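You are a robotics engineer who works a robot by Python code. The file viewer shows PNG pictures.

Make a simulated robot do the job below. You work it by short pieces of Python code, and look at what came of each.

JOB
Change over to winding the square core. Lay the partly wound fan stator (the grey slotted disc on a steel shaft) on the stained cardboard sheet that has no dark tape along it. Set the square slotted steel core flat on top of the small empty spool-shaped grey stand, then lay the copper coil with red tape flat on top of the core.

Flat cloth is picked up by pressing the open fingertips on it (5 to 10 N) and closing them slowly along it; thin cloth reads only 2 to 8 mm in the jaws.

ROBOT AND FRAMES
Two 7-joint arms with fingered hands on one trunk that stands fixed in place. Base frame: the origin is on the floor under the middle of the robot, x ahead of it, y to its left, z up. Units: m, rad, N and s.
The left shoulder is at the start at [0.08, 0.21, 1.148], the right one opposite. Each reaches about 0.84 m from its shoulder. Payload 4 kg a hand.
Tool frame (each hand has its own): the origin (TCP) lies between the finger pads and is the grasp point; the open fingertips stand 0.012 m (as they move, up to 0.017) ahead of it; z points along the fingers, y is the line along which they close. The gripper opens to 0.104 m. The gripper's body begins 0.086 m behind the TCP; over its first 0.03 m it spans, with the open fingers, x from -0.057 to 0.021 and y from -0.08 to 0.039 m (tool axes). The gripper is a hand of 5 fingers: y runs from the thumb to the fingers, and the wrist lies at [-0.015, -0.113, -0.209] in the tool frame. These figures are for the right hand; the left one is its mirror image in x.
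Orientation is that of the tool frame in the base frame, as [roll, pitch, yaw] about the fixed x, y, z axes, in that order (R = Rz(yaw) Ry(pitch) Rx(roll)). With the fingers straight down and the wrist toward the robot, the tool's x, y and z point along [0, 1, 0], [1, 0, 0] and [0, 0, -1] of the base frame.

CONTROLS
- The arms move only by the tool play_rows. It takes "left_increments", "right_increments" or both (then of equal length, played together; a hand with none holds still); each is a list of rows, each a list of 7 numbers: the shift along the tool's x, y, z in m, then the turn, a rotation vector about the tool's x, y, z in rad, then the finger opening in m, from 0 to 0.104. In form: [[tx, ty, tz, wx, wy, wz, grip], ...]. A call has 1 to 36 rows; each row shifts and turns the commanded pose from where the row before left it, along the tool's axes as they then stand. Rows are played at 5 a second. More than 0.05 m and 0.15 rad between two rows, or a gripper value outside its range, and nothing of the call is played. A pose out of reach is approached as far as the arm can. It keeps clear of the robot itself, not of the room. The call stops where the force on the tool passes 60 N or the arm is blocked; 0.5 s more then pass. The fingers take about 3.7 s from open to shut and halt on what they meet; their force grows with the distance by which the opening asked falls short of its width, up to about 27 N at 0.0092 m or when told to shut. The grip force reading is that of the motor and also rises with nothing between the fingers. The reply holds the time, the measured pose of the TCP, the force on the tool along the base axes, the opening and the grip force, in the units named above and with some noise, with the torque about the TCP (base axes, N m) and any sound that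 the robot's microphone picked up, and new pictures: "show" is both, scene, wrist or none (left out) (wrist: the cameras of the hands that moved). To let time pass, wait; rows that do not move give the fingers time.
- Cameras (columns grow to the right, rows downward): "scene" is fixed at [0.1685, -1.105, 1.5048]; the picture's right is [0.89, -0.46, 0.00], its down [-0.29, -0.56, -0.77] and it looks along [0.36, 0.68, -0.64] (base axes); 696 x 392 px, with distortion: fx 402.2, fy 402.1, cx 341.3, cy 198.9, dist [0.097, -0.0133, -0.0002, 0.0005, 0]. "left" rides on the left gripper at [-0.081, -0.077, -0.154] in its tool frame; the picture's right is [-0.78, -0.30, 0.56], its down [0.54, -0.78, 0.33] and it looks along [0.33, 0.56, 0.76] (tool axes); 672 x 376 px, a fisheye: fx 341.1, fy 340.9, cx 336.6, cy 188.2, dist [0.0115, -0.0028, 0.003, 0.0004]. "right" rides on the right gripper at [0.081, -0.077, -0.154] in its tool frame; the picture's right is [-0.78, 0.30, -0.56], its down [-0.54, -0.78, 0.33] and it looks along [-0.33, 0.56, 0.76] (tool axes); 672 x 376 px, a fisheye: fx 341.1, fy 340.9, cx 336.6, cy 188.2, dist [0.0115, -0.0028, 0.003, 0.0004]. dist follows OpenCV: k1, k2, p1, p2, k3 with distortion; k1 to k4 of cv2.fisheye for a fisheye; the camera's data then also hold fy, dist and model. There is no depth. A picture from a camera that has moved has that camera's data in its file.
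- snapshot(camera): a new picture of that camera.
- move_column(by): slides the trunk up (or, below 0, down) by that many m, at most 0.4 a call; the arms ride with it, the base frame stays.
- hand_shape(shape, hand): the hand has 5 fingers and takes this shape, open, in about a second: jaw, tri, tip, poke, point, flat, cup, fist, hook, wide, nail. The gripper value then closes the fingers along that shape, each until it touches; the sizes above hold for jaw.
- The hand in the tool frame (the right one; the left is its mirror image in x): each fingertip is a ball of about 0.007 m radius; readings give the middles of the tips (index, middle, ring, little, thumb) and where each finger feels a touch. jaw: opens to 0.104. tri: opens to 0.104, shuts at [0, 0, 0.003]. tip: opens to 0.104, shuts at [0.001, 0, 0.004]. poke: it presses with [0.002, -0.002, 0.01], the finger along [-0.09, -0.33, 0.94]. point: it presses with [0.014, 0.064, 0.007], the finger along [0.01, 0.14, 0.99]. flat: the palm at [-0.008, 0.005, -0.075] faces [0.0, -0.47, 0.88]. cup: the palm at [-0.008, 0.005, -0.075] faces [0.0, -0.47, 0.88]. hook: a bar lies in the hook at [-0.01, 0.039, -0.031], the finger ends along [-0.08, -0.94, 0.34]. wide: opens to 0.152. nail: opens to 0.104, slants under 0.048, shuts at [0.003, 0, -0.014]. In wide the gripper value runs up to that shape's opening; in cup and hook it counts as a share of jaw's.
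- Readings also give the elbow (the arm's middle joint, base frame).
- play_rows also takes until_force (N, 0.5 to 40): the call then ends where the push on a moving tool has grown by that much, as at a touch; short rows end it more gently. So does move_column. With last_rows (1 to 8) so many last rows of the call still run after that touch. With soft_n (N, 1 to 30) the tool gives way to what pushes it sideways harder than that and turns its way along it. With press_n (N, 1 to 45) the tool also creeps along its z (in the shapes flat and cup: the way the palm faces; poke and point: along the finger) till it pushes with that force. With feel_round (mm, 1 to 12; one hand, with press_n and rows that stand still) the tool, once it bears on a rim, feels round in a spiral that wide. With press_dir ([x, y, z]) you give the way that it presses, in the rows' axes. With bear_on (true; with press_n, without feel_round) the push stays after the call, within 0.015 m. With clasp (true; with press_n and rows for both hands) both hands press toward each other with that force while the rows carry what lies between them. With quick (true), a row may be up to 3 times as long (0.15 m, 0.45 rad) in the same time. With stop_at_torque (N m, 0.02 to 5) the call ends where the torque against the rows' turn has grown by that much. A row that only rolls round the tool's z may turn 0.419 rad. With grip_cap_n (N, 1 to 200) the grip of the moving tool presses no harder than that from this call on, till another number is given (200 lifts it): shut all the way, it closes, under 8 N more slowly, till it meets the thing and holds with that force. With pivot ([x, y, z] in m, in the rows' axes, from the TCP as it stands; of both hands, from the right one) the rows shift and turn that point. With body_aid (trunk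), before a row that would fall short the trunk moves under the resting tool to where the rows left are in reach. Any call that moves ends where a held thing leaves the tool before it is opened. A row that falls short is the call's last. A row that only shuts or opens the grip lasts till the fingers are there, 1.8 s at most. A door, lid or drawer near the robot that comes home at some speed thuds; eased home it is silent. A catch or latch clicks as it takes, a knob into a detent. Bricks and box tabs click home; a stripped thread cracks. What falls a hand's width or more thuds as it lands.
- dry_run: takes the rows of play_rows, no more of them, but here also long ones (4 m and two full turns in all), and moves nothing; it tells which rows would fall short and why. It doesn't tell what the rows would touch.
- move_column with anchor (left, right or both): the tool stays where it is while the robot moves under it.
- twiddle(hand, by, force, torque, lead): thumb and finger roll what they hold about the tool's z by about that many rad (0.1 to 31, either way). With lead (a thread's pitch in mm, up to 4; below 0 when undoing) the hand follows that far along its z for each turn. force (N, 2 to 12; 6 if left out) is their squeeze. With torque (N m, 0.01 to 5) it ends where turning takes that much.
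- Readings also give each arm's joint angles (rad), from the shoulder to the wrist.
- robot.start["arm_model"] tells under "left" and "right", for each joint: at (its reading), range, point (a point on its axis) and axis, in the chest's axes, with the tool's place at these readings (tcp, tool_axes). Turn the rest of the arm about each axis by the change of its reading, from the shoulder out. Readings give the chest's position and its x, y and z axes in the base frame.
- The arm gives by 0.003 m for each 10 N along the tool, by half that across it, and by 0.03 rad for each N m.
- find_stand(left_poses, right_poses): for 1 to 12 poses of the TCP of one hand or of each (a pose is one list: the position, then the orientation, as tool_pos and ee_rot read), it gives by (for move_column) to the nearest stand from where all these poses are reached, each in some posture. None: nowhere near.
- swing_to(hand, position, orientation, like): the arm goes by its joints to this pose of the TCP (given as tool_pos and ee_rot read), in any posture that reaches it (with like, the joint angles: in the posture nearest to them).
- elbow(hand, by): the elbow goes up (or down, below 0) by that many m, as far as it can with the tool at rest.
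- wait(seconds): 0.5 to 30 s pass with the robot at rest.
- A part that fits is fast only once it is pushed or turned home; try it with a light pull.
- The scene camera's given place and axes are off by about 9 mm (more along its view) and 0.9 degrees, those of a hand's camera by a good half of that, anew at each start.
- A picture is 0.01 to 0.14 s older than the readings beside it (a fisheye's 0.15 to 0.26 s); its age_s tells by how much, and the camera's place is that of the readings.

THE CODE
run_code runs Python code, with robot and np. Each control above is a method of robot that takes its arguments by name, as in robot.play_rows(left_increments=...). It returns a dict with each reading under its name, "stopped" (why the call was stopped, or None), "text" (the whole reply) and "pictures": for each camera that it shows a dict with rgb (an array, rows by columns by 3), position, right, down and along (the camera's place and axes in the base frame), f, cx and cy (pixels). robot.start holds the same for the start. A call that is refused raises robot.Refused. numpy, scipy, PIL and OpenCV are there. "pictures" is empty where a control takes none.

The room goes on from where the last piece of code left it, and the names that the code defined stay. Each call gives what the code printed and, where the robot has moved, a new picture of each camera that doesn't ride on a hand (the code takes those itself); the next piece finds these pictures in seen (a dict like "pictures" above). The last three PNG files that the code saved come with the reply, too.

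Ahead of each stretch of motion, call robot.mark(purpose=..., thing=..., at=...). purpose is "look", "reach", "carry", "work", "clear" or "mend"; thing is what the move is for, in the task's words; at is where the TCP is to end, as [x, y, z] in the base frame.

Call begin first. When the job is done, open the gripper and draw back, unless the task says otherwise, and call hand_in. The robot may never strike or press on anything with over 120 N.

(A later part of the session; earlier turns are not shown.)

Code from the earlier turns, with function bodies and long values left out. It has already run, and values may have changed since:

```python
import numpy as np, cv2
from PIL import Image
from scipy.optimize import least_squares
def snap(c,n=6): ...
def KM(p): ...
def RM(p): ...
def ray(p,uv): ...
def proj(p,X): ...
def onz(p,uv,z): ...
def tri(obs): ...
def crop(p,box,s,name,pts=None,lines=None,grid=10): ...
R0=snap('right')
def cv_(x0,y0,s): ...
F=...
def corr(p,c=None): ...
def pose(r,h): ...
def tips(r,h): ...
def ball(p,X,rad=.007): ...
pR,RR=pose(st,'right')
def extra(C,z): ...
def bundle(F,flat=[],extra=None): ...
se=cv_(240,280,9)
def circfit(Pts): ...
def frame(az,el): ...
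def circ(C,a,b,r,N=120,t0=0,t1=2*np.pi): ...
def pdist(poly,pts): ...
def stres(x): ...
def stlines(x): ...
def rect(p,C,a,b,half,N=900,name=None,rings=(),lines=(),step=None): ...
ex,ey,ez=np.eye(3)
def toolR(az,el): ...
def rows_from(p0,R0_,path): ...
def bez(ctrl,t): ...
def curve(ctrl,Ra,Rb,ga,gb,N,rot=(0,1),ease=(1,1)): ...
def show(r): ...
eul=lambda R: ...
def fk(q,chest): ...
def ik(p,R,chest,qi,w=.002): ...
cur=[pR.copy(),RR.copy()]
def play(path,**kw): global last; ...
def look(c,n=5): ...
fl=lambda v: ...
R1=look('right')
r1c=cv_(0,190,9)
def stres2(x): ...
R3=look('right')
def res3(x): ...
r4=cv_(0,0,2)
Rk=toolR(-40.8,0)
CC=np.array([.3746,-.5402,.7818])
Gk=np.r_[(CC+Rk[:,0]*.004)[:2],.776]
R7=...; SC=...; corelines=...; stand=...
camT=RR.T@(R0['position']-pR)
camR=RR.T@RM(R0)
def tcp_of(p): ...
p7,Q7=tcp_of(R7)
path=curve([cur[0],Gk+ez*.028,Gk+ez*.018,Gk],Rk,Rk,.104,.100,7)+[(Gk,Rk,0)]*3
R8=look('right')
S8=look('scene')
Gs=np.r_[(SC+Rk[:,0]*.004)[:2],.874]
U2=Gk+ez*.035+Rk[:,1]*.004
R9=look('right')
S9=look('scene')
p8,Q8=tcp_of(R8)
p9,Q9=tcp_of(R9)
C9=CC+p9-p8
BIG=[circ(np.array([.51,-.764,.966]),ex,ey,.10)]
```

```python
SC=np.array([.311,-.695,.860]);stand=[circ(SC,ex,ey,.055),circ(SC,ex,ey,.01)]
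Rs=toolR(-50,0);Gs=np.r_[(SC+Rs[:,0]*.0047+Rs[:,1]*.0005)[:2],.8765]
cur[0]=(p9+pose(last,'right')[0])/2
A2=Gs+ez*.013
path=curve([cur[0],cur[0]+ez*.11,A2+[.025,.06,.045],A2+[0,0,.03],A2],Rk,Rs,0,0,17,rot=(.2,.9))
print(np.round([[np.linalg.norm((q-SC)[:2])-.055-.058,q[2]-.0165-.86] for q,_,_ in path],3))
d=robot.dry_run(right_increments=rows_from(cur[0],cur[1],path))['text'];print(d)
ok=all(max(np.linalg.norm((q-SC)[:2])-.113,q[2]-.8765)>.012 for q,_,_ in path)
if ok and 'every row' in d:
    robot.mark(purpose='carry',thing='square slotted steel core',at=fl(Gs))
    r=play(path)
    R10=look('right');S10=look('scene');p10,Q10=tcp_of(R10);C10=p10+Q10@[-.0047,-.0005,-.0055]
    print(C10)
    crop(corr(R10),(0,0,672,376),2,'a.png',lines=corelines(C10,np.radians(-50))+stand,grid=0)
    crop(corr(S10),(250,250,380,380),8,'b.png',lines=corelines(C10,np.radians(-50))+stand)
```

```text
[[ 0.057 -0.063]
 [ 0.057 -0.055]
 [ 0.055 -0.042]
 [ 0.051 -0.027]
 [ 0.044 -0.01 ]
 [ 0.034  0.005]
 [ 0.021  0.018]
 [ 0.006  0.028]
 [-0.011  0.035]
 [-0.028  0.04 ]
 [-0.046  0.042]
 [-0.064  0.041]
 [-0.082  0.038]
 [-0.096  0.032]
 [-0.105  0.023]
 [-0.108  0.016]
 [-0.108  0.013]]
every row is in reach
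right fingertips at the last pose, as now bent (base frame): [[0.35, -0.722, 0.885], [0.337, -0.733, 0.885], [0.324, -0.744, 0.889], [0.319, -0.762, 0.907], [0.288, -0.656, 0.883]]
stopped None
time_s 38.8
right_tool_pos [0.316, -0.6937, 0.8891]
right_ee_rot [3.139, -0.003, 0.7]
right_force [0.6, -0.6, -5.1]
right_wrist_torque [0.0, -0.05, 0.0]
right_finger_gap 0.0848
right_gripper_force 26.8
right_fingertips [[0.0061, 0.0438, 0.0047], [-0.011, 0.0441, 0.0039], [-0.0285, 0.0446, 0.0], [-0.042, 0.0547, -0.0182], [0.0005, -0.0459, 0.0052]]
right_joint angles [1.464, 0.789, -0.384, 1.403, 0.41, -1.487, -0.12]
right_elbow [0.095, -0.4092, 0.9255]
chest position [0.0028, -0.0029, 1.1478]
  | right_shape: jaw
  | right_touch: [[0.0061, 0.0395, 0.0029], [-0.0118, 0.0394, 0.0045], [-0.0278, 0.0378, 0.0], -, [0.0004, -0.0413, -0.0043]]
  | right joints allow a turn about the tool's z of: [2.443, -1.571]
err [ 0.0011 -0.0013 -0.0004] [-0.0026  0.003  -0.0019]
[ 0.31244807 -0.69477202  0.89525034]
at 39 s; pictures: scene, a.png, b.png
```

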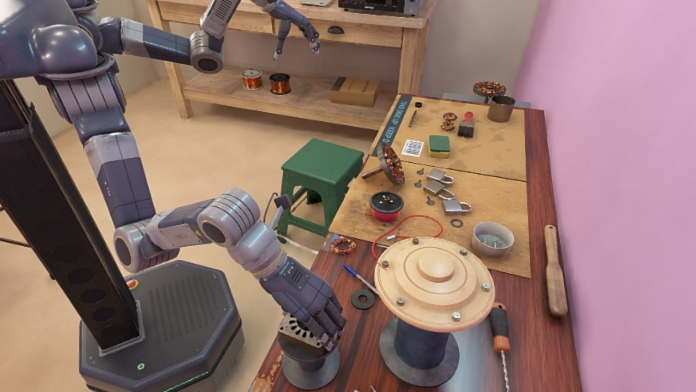

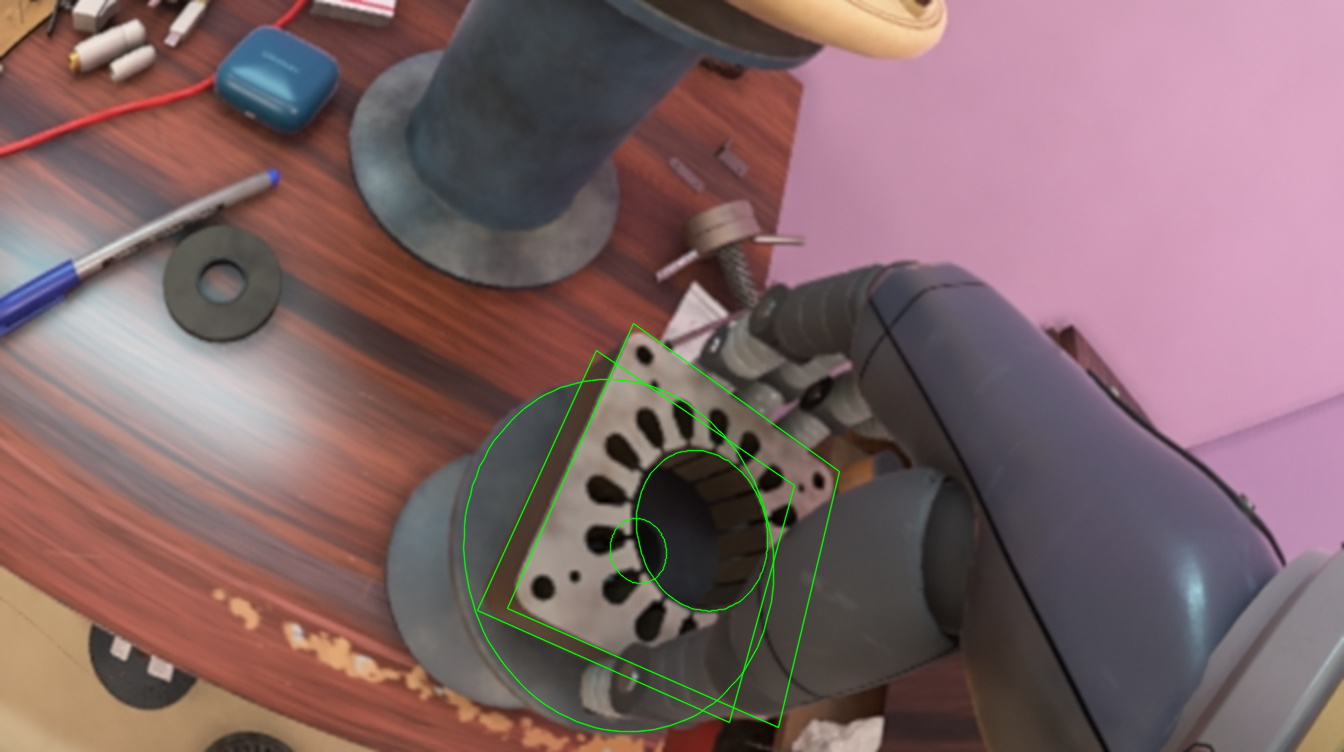

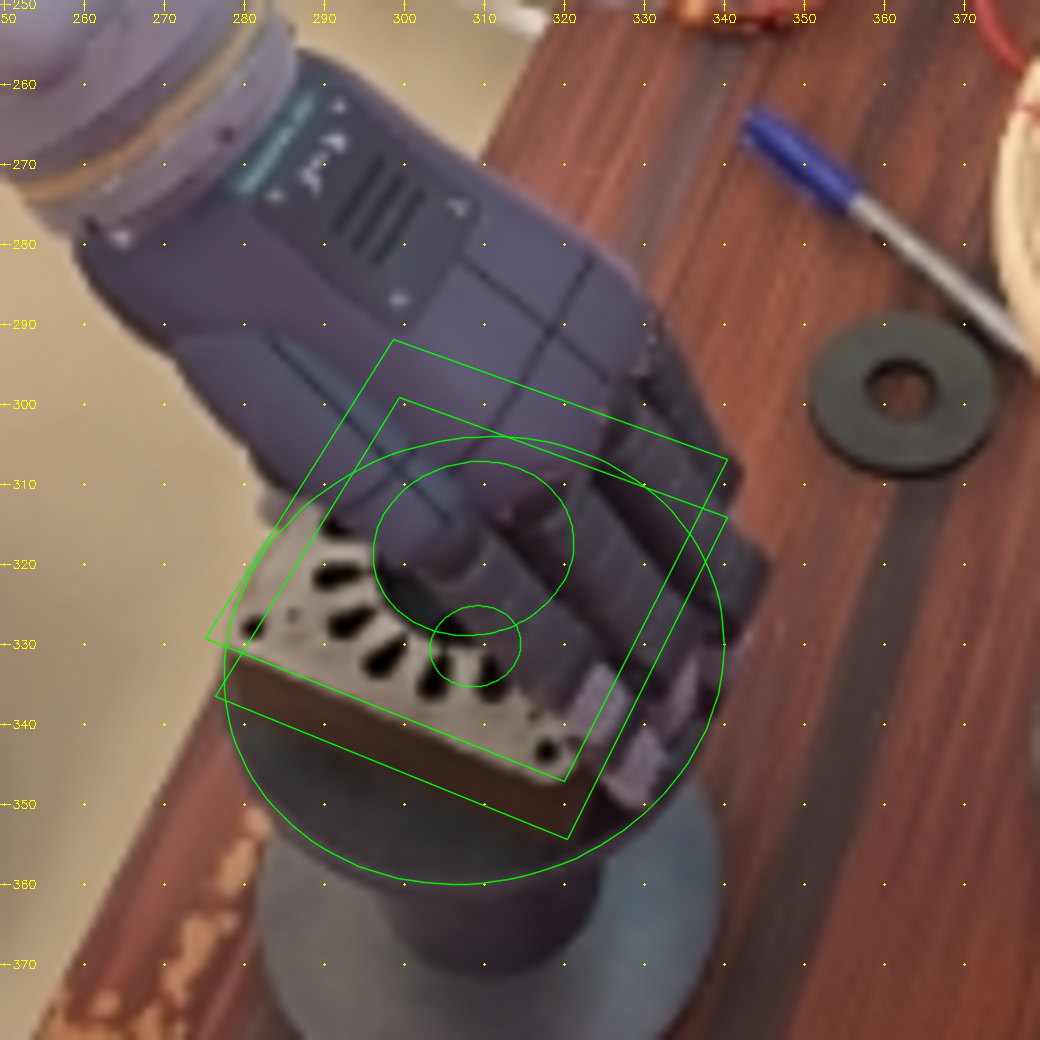

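```python
path=[(A2-ez*.003*(i+1)+np.array([-.0012,.0006,0])*min(1,(i+1)/3),Rs,0) for i in range(7)]
r=play(path,until_force=4.5)
S11=look('scene');R11=look('right');p11,Q11=tcp_of(R11);C11=p11+Q11@[-.0047,-.0005,-.0055];print(C11)
crop(corr(S11),(250,270,380,392),8,'b.png',lines=corelines(C11,np.radians(-50))+stand)
crop(corr(R8),(95,15,205,125),10,'a.png')
```

```text
stopped stopped in row 7 (right hand): the force on the tool changed by as much as was asked; the commanded pose now lies on the row's line, as far along as the tool got
time_s 40.7
right_tool_pos [0.3159, -0.6927, 0.8746]
right_ee_rot [3.135, -0.003, 0.701]
right_force [0.2, -0.8, -3.6]
right_wrist_torque [-0.04, -0.08, 0.01]
right_finger_gap 0.0843
right_gripper_force 26.8
right_fingertips [[0.006, 0.0435, 0.0036], [-0.011, 0.0441, 0.0039], [-0.0285, 0.0446, 0.0], [-0.042, 0.0547, -0.0182], [0.0012, -0.046, 0.0051]]
right_joint angles [1.466, 0.759, -0.384, 1.401, 0.401, -1.452, -0.134]
right_elbow [0.0929, -0.4032, 0.9174]
chest position [0.0027, -0.0026, 1.1478]
  | right_shape: jaw
  | right_touch: [[0.0062, 0.04, 0.004], [-0.0111, 0.04, 0.004], [-0.0281, 0.0391, -0.0009], -, [0.0009, -0.0415, -0.0028]]
  | right joints allow a turn about the tool's z of: [2.443, -1.571]
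  | stopped in row 7 (right hand): the force on the tool changed by as much as was asked; the commanded pose now lies on the row's line, as far along as the tool got
err [0. 0. 0.] [0. 0. 0.]
[ 0.31214884 -0.69580147  0.88228071]
at 41 s; pictures: scene, b.png, a.png
```

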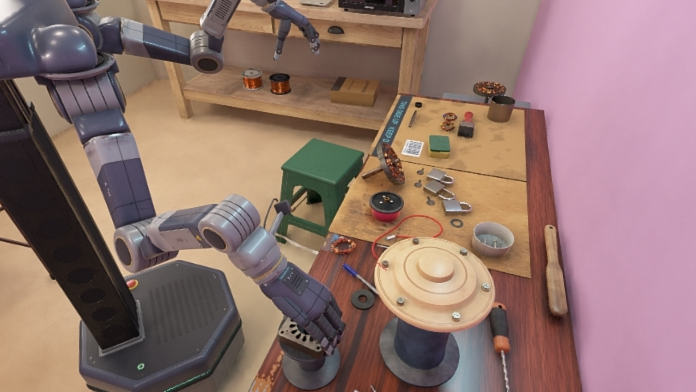

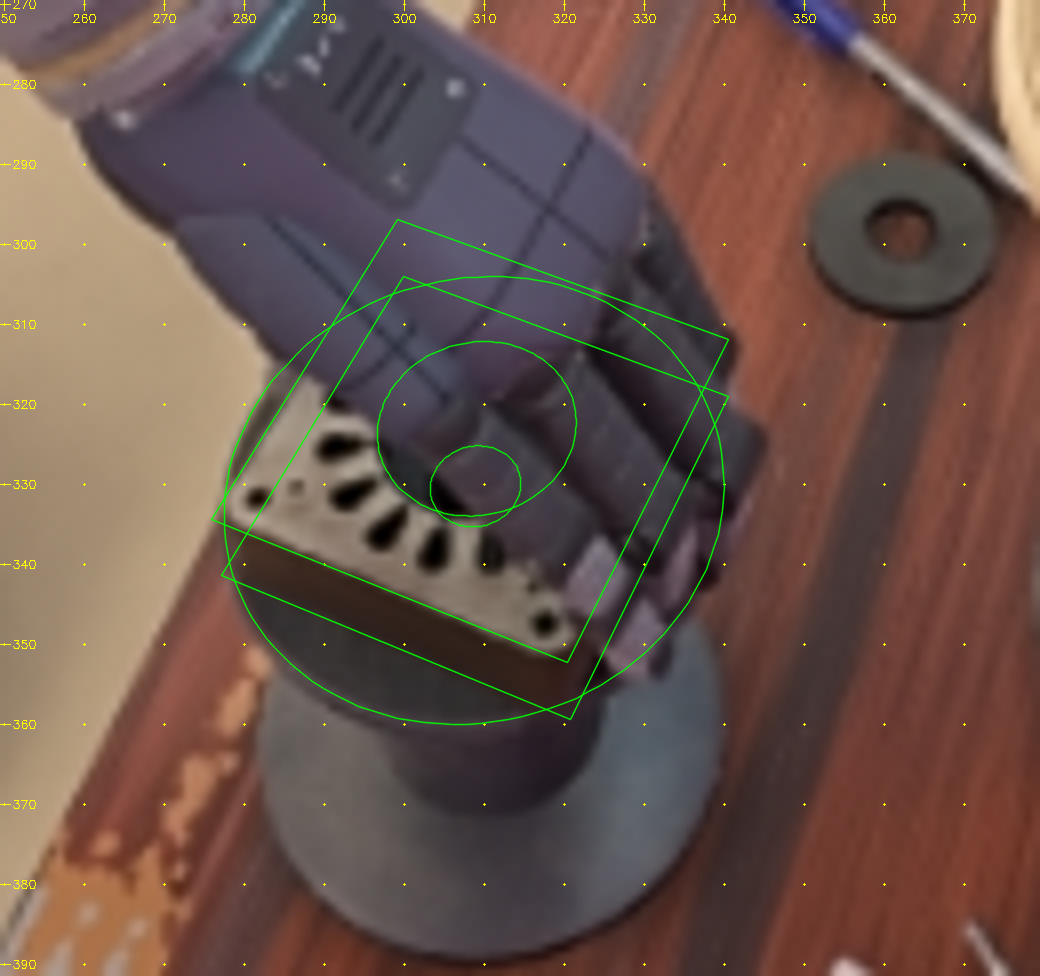

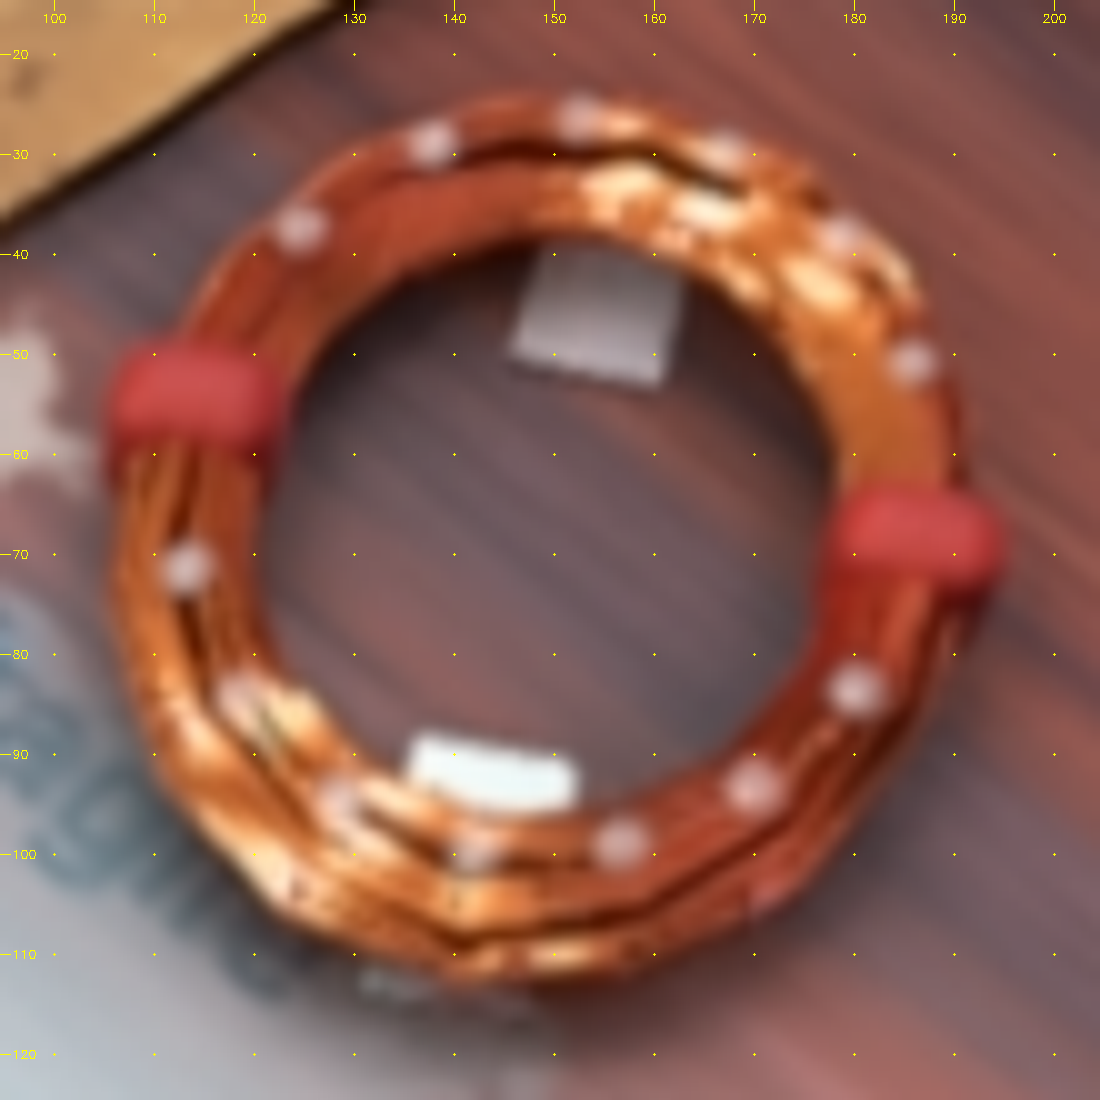

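```python
r8=cv_(95,15,10)
dA=[(342,450),(411,381),(502,355),(598,372),(683,428),(751,514),(771,753),(724,827),(650,876),(563,888),(468,862),(390,793),(331,703)]
dB=[(299,227),(432,143),(580,118),(722,150),(840,237),(911,360),(856,690),(755,787),(622,843),(475,850),(342,800),(242,697),(186,568)]
D=np.array([tri([(corr(R1),r1c(*a_)),(corr(R8),r8(*b_))])[0] for a_,b_ in zip(dA,dB)]);print(np.round(D,4))
for k,uv in (('tape1',r8(195,388)),('tape2',r8(917,530))):
    print(tri([(corr(p),u) for p,u in F[k]]+[(corr(R8),uv)]))
D=(onz(corr(R8),[r8(*b_) for b_ in dB],.7695)+onz(corr(R1),[r1c(*b_) for b_ in dA],.7695))/2
def ell(x,off=0,z=.7695,N=60):
    t=np.linspace(0,2*np.pi,N);u=np.array([np.cos(x[4]),np.sin(x[4]),0]);v=np.cross(ez,u)
    return np.array([x[0],x[1],z])+np.outer((x[2]+off)*np.cos(t),u)+np.outer((x[3]+off)*np.sin(t),v)
s=least_squares(lambda x:pdist(ell(x)[:,:2],D[:,:2])*1000,[.502,-.453,.027,.021,-.2]);xc=s.x;print(xc,np.degrees(xc[4]),s.cost)
ims=[rect(corr(p),np.array([xc[0],xc[1],.765]),ex,ey,.06,600,lines=[ell(xc,.0037),ell(xc,-.0037)],step=.01) for p in (R0,R1,R7,R8)]
Image.fromarray(np.vstack([np.hstack(ims[:2]),np.hstack(ims[2:])])).save('a.png')
rect(corr(R0),np.array([xc[0],xc[1],.762]),ex,ey,.14,900,'b.png',step=.02)
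```

```text
[[ 0.5212 -0.4392  0.7661]
 [ 0.5284 -0.447   0.766 ]
 [ 0.5303 -0.456   0.7669]
 [ 0.5276 -0.4646  0.7677]
 [ 0.5224 -0.4722  0.7662]
 [ 0.5115 -0.4756  0.7679]
 [ 0.488  -0.4707  0.7672]
 [ 0.4822 -0.4648  0.7661]
 [ 0.4793 -0.4574  0.765 ]
 [ 0.4784 -0.4493  0.766 ]
 [ 0.4826 -0.4423  0.7645]
 [ 0.4885 -0.4368  0.7657]
 [ 0.4971 -0.4336  0.7655]]
(array([ 0.50659006, -0.4330819 ,  0.76897927]), [0.0004621552313484602, 0.00029243817458789666, 0.0006967733246112643])
(array([ 0.4969495 , -0.47411865,  0.76986849]), [0.00012524753902534851, 0.0003495590622304644, 0.0002663962970657537, 0.0005848847097543159])
[ 0.50200208 -0.45402193  0.02626998  0.02115766 -0.21594255] -12.372596625393964 0.05013489861450582
at 41 s; pictures: a.png, b.png
```

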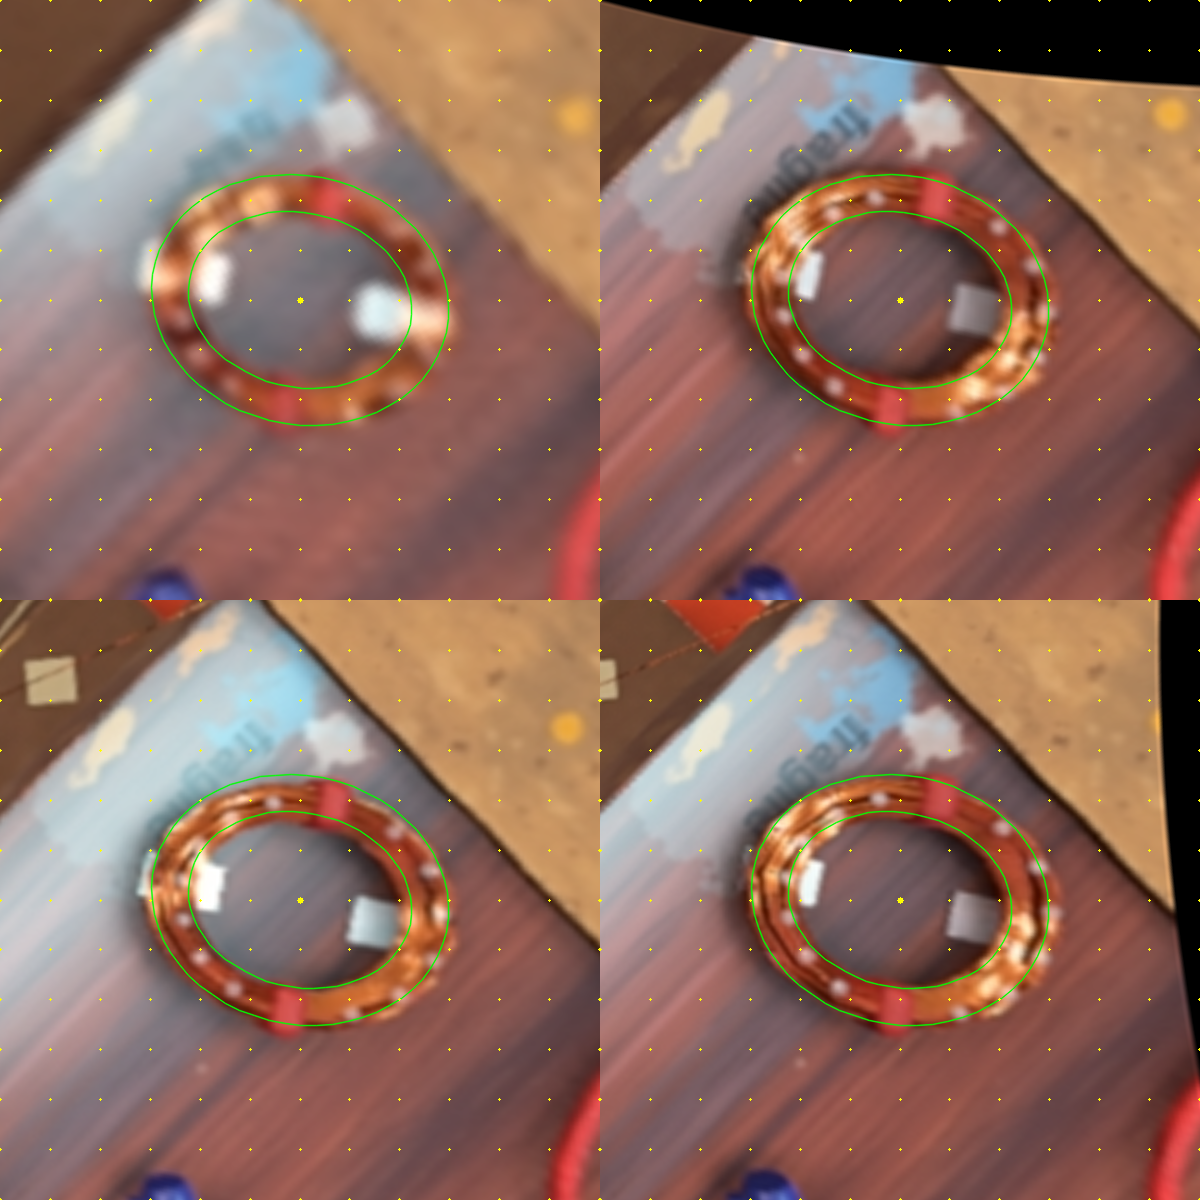

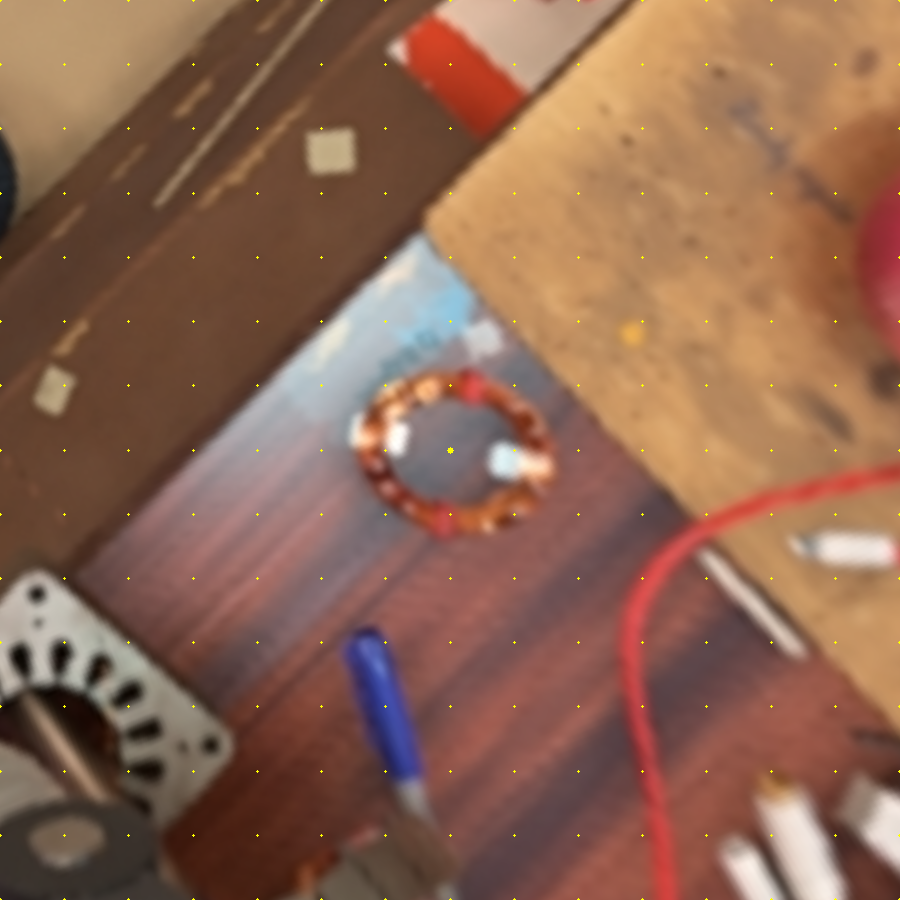

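```python
cur[0]=(p11+pose(last,'right')[0])/2
q=cur[0].copy();Qr=cur[1].copy();W2=q+ez*.032
Rcl=toolR(-13,0);KC=np.array([xc[0],xc[1],0]);Gc=KC+Rcl[:,0]*.002+ez*.7725;prec=Gc+ez*.018
path0=[(q-ez*.0005,Qr,.09),(q-ez*.0005,Qr,.102)]
path1=curve([q-ez*.0005,W2],Qr,Qr,.102,.102,4,ease=(1,0))
path2=curve([W2,W2+[.005,.04,.025],prec+[-.03,-.01,.13],prec],Qr,Rcl,.102,.076,16,rot=(.2,.9))
print(np.round([np.linalg.norm((q_+Q_@[.024,.074,0])[:2]-[.51,-.764])-.1 for q_,Q_,_ in path2],3))
print(np.round([[np.linalg.norm((q_-SC)[:2]),q_[2]] for q_,_,_ in path2],3))
d=robot.dry_run(right_increments=rows_from(cur[0],cur[1],path0+path1+path2+[(Gc,Rcl,.076)]))['text'];print(d)
if 'every row' in d:
    robot.mark(purpose='clear',thing='square slotted steel core',at=fl(W2))
    r=play(path0+path1)
    if not r['stopped'] and r['right_finger_gap']>.095:
        robot.mark(purpose='reach',thing='copper coil with red tape',at=fl(Gc))
        r=play(path2)
    R12=look('right');S12=look('scene');p12,Q12=tcp_of(R12);print(p12,prec)
    crop(corr(R12),(180,120,480,376),4,'a.png',lines=[ell(xc,.0037,.765),ell(xc,-.0037,.765)],grid=0)
    crop(corr(S12),(250,270,380,392),8,'b.png',lines=corelines(C11,np.radians(-50))+stand)
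```

```text
[0.032 0.031 0.03  0.031 0.039 0.055 0.075 0.098 0.123 0.149 0.174 0.197
 0.215 0.223 0.226 0.226]
[[0.008 0.91 ]
 [0.021 0.914]
 [0.042 0.917]
 [0.068 0.918]
 [0.096 0.917]
 [0.125 0.914]
 [0.153 0.909]
 [0.181 0.902]
 [0.208 0.893]
 [0.234 0.881]
 [0.258 0.866]
 [0.279 0.847]
 [0.295 0.826]
 [0.304 0.808]
 [0.308 0.795]
 [0.309 0.79 ]]
every row is in reach
right fingertips at the last pose, as now bent (base frame): [[0.546, -0.455, 0.768], [0.542, -0.472, 0.768], [0.538, -0.488, 0.772], [0.546, -0.505, 0.79], [0.457, -0.44, 0.767]]
stopped None
time_s 43.4
right_tool_pos [0.3147, -0.6904, 0.908]
right_ee_rot [3.137, -0.002, 0.701]
right_force [0.2, 0.4, 0.7]
right_wrist_torque [-0.01, -0.01, 0.01]
right_finger_gap 0.1025
right_gripper_force 0.0
right_fingertips [[0.0061, 0.0577, 0.0034], [-0.0114, 0.0575, 0.0036], [-0.0282, 0.0593, 0.0011], [-0.0426, 0.0573, -0.0199], [0.0004, -0.0584, 0.0013]]
right_joint angles [1.456, 0.822, -0.367, 1.417, 0.414, -1.531, -0.113]
right_elbow [0.0956, -0.4162, 0.9331]
chest position [0.0038, -0.0031, 1.1486]
  | right_shape: jaw
  | right joints allow a turn about the tool's z of: [2.443, -1.571]
err [-0.0013  0.0025  0.0003] [ 0.002 -0.001 -0.   ]
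stopped None
time_s 47.1
right_tool_pos [0.5005, -0.4504, 0.7893]
right_ee_rot [-3.138, 0.002, 1.344]
right_force [0.0, -0.5, -0.6]
right_wrist_torque [-0.01, 0.01, 0.02]
right_finger_gap 0.0782
right_gripper_force 0.0
right_fingertips [[0.006, 0.0454, 0.0035], [-0.0112, 0.0438, 0.0034], [-0.0283, 0.046, -0.0002], [-0.0417, 0.0457, -0.0135], [0.0002, -0.0452, 0.0039]]
right_joint angles [1.101, 0.522, -0.649, 1.513, 0.436, -1.288, -0.175]
right_elbow [0.1306, -0.3398, 0.8833]
chest position [0.0036, -0.0012, 1.1486]
  | right_shape: jaw
  | right joints allow a turn about the tool's z of: [2.793, -2.094]
err [-0.002   0.0017 -0.0012] [ 0.0036 -0.002  -0.0001]
[ 0.50289582 -0.44993964  0.79114851] [ 0.50245198 -0.45207319  0.7905    ]
at 47 s; pictures: scene, a.png, b.png
```

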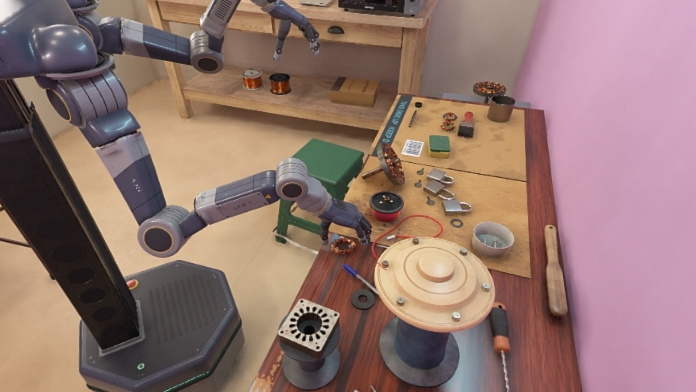

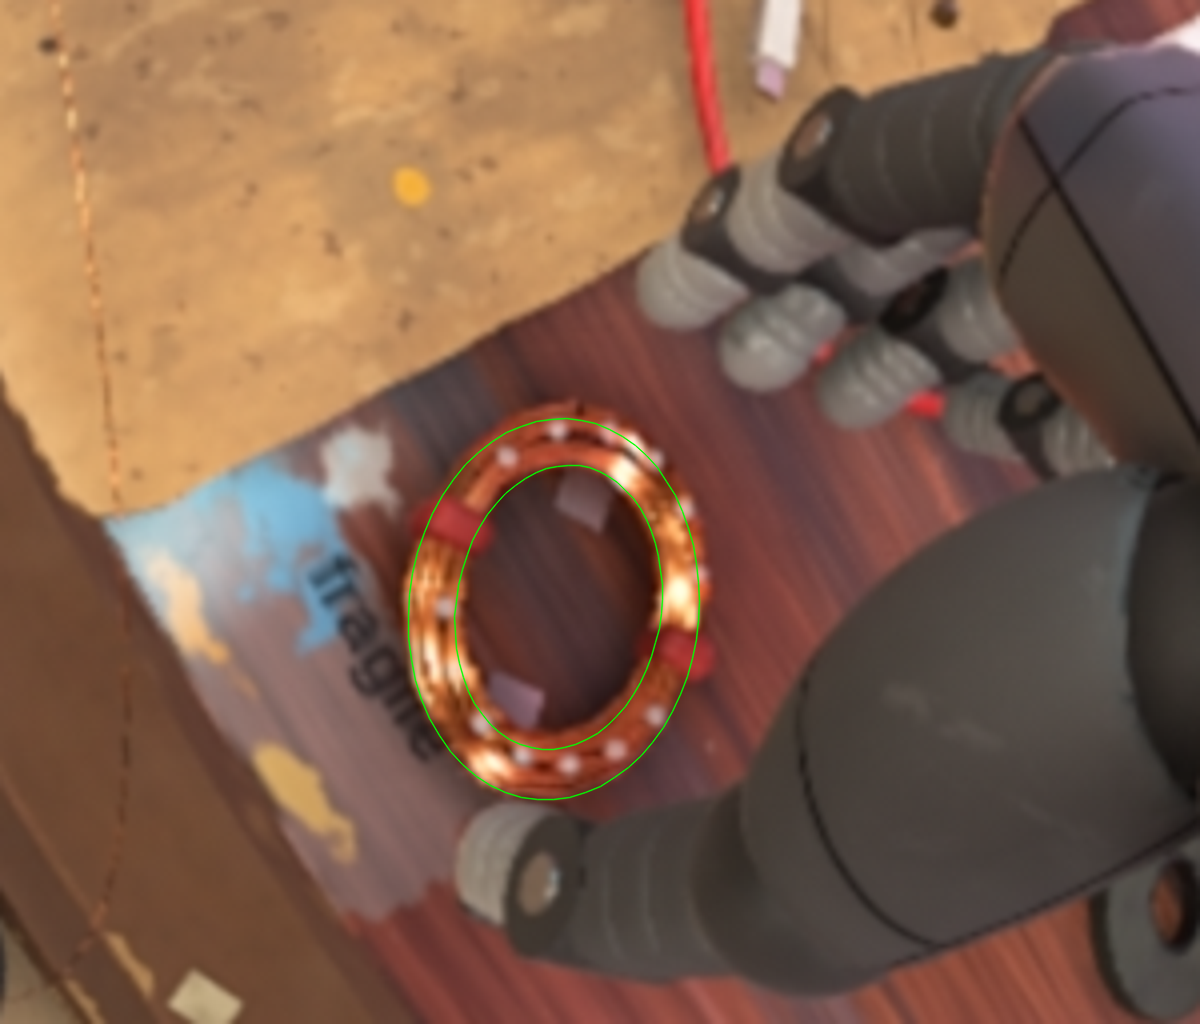

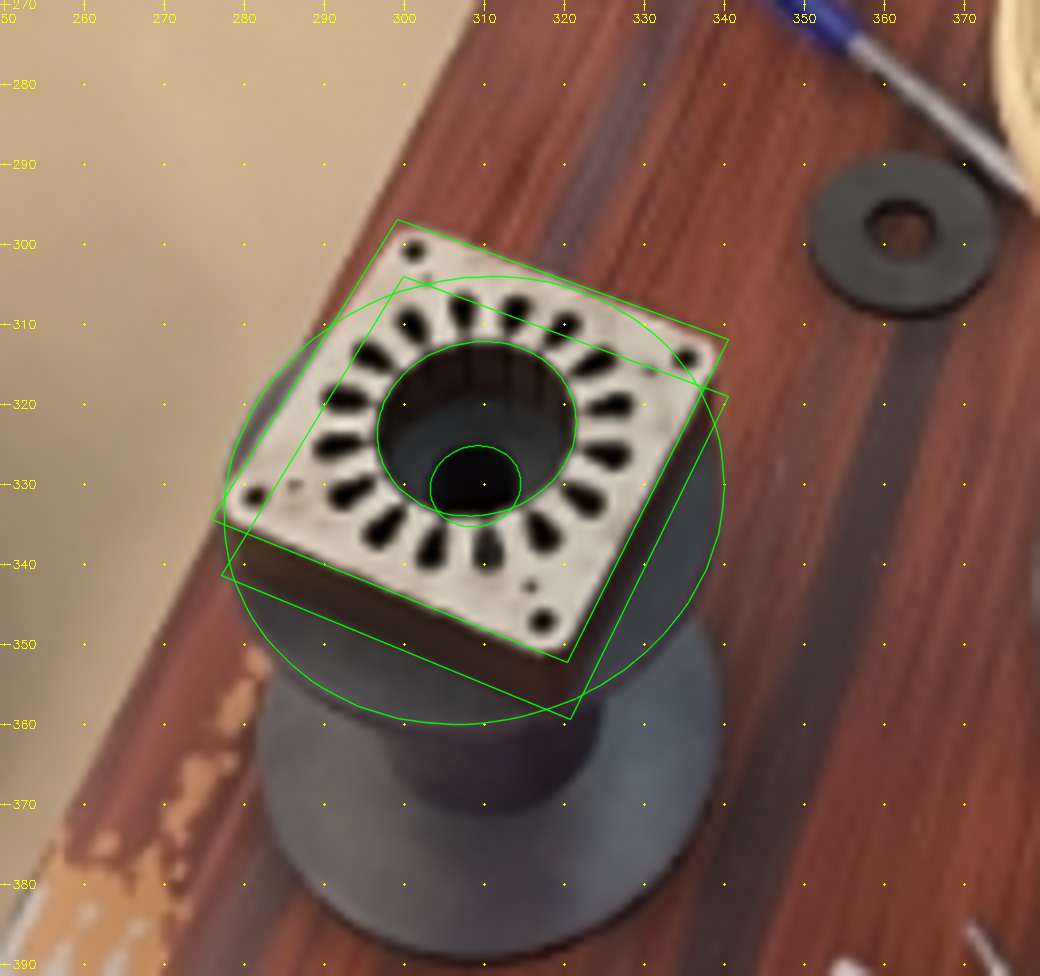

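```python
cur[0]=(p12+pose(last,'right')[0])/2
Gc=np.array([.5032,-.4522,.7725]);q0_=cur[0].copy();path=[]
for i,z in enumerate([.785,.780,.776,.774,.772,.7705,.769,.7675]):
    w=min(1,(i+1)/2);q=q0_*(1-w)+Gc*w;q[2]=z;path.append((q,Rcl,.073))
r=play(path,until_force=2)
R13=look('right');p13,Q13=tcp_of(R13);print(p13)
crop(corr(R13),(180,120,480,376),4,'a.png',grid=0)
```

```text
stopped stopped in row 8 (right hand): the force on the tool changed by as much as was asked; the commanded pose now lies on the row's line, as far along as the tool got
time_s 49.1
right_tool_pos [0.5032, -0.4533, 0.7725]
right_ee_rot [3.141, 0.003, 1.345]
right_force [0.3, 0.5, 0.3]
right_wrist_torque [-0.01, -0.03, 0.05]
right_finger_gap 0.0763
right_gripper_force 0.1
right_fingertips [[0.0059, 0.044, 0.0038], [-0.0112, 0.0438, 0.0034], [-0.0265, 0.0438, 0.0002], [-0.0427, 0.0447, -0.0132], [0.0002, -0.0452, 0.0039]]
right_joint angles [1.101, 0.497, -0.648, 1.473, 0.429, -1.232, -0.201]
right_elbow [0.1309, -0.3313, 0.8761]
chest position [0.0036, -0.0011, 1.1486]
  | right_shape: jaw
  | right_touch: [-, [-0.0071, 0.0442, 0.0113], -, -, -]
  | right joints allow a turn about the tool's z of: [2.793, -1.92]
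  | stopped in row 8 (right hand): the force on the tool changed by as much as was asked; the commanded pose now lies on the row's line, as far along as the tool got
err [0. 0. 0.] [0. 0. 0.]
[ 0.50330977 -0.45263332  0.77246265]
at 49 s; pictures: scene, a.png
```

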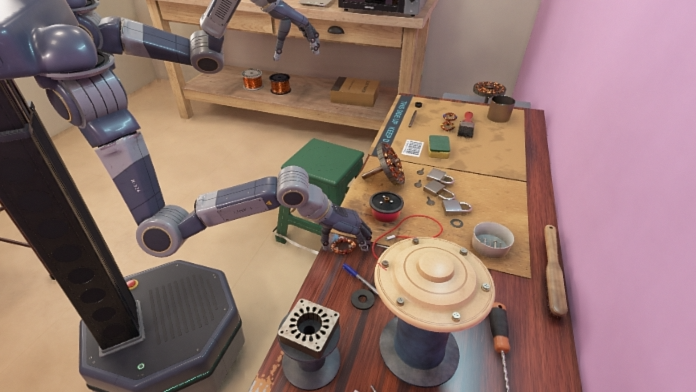

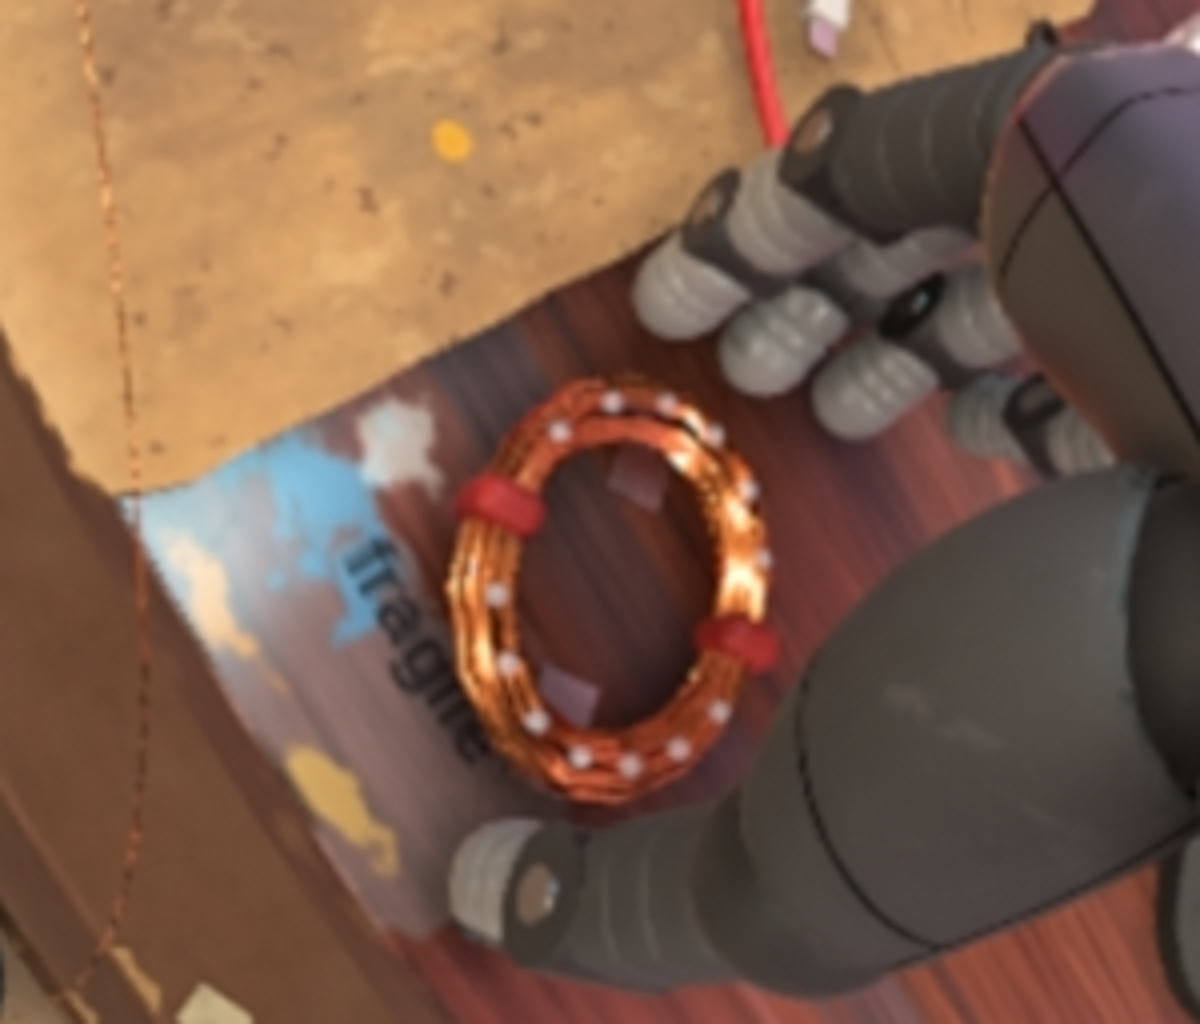

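```python
cur[0]=(p13+pose(last,'right')[0])/2;cur[1]=Rcl
Gc=cur[0].copy()
r=play([(Gc,Rcl,0)]*3,grip_cap_n=6)
R14=look('right');p14,Q14=tcp_of(R14);print(p14)
crop(corr(R14),(180,120,480,376),4,'a.png',grid=0)
```

```text
stopped None
time_s 50.9
right_tool_pos [0.5024, -0.452, 0.7716]
right_ee_rot [-3.141, 0.003, 1.345]
right_force [0.3, 0.9, 0.9]
right_wrist_torque [0.03, -0.01, 0.01]
right_finger_gap 0.0525
right_gripper_force 6.2
right_fingertips [[0.0057, 0.0326, 0.0038], [-0.0107, 0.0329, 0.0038], [-0.0272, 0.028, 0.0009], [-0.0431, 0.0299, -0.0117], [0.0003, -0.0368, 0.0034]]
right_joint angles [1.1, 0.497, -0.648, 1.473, 0.428, -1.234, -0.197]
right_elbow [0.1279, -0.3312, 0.8785]
chest position [0.0037, -0.0012, 1.1486]
  | right_mean force: [0.15, 0.18, 0.63]
  | right_shape: jaw
  | right_touch: [[0.0032, 0.0294, 0.0036], [-0.0092, 0.029, 0.0052], -, -, [-0.0014, -0.0295, 0.0028]]
  | right joints allow a turn about the tool's z of: [2.793, -1.92]
err [-0.0009  0.001  -0.0009] [ 0.0006 -0.003  -0.0011]
[ 0.50323272 -0.45182884  0.77358092]
at 51 s; pictures: scene, a.png
```

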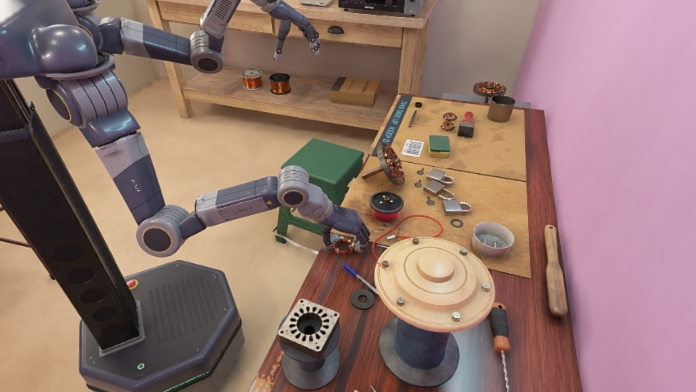

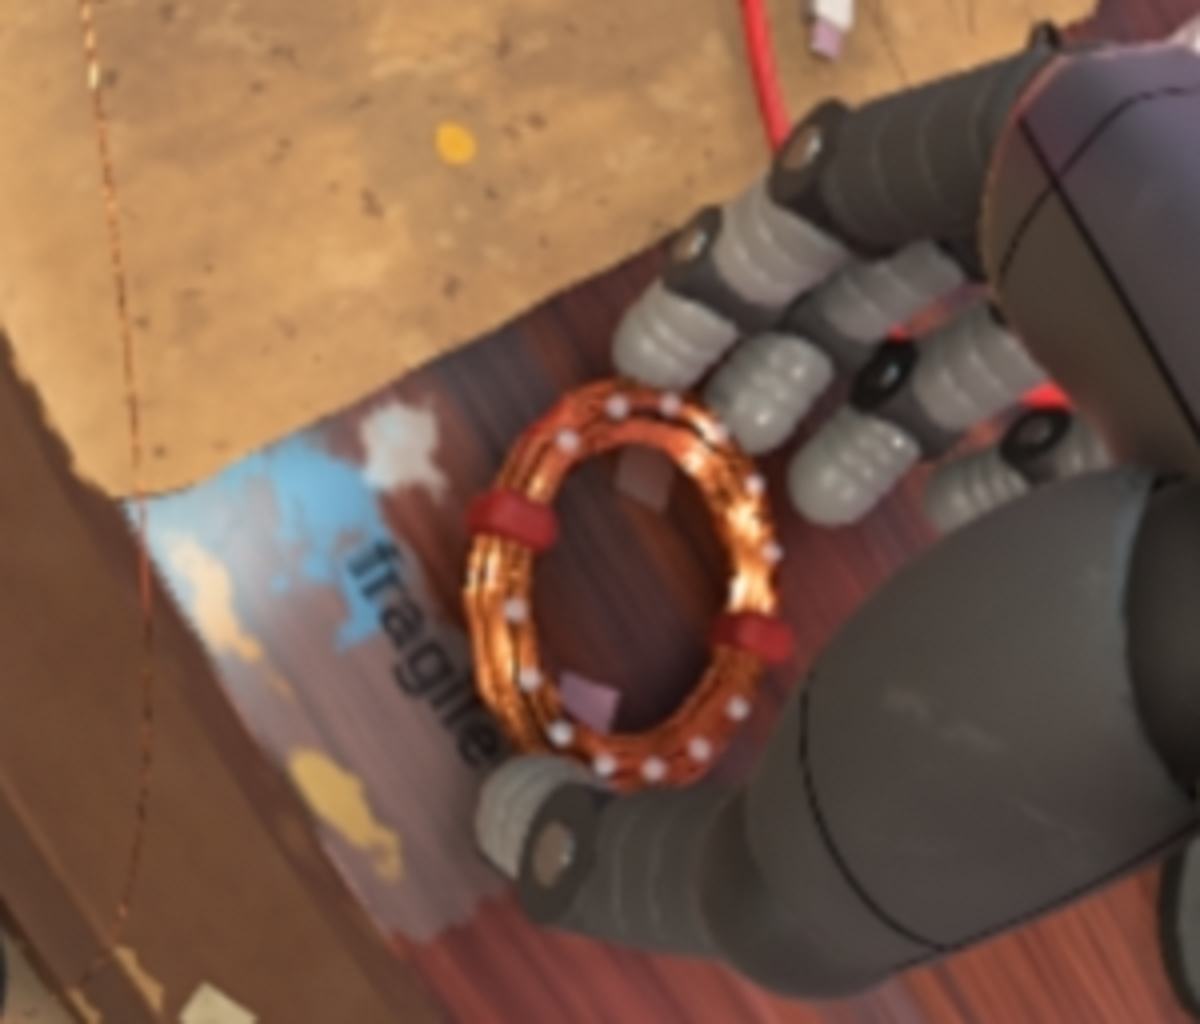

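```python
robot.mark(purpose='carry',thing='copper coil with red tape',at=[.314,-.692,.894])
U3=Gc+ez*.035
r=play(curve([Gc,U3],Rcl,Rcl,0,0,5,ease=(1,0)))
R15=look('right');S15=look('scene');p15,Q15=tcp_of(R15);print(p15)
crop(corr(R15),(270,190,410,340),8,'a.png',grid=0)
crop(corr(S15),(305,205,385,270),12,'b.png',grid=0)
```

```text
stopped None
time_s 52.3
right_tool_pos [0.5048, -0.453, 0.8064]
right_ee_rot [-3.141, 0.003, 1.345]
right_force [-0.2, 1.0, -0.2]
right_wrist_torque [0.0, -0.03, 0.02]
right_finger_gap 0.0521
right_gripper_force 6.4
right_fingertips [[0.0057, 0.0326, 0.0038], [-0.0107, 0.0329, 0.0038], [-0.0272, 0.028, 0.0009], [-0.0431, 0.0299, -0.0117], [-0.0005, -0.0352, 0.0029]]
right_joint angles [1.087, 0.552, -0.627, 1.527, 0.445, -1.33, -0.166]
right_elbow [0.1353, -0.343, 0.8842]
chest position [0.0037, -0.0012, 1.1486]
  | right_shape: jaw
  | right_touch: [[0.0039, 0.029, 0.004], [-0.0086, 0.0278, 0.0045], -, -, [-0.0028, -0.0303, 0.0025]]
  | right joints allow a turn about the tool's z of: [2.967, -2.094]
err [ 0.0015 -0.     -0.0011] [ 0.0006 -0.003  -0.0011]
[ 0.50327764 -0.45239006  0.80817339]
at 52 s; pictures: scene, a.png, b.png
```

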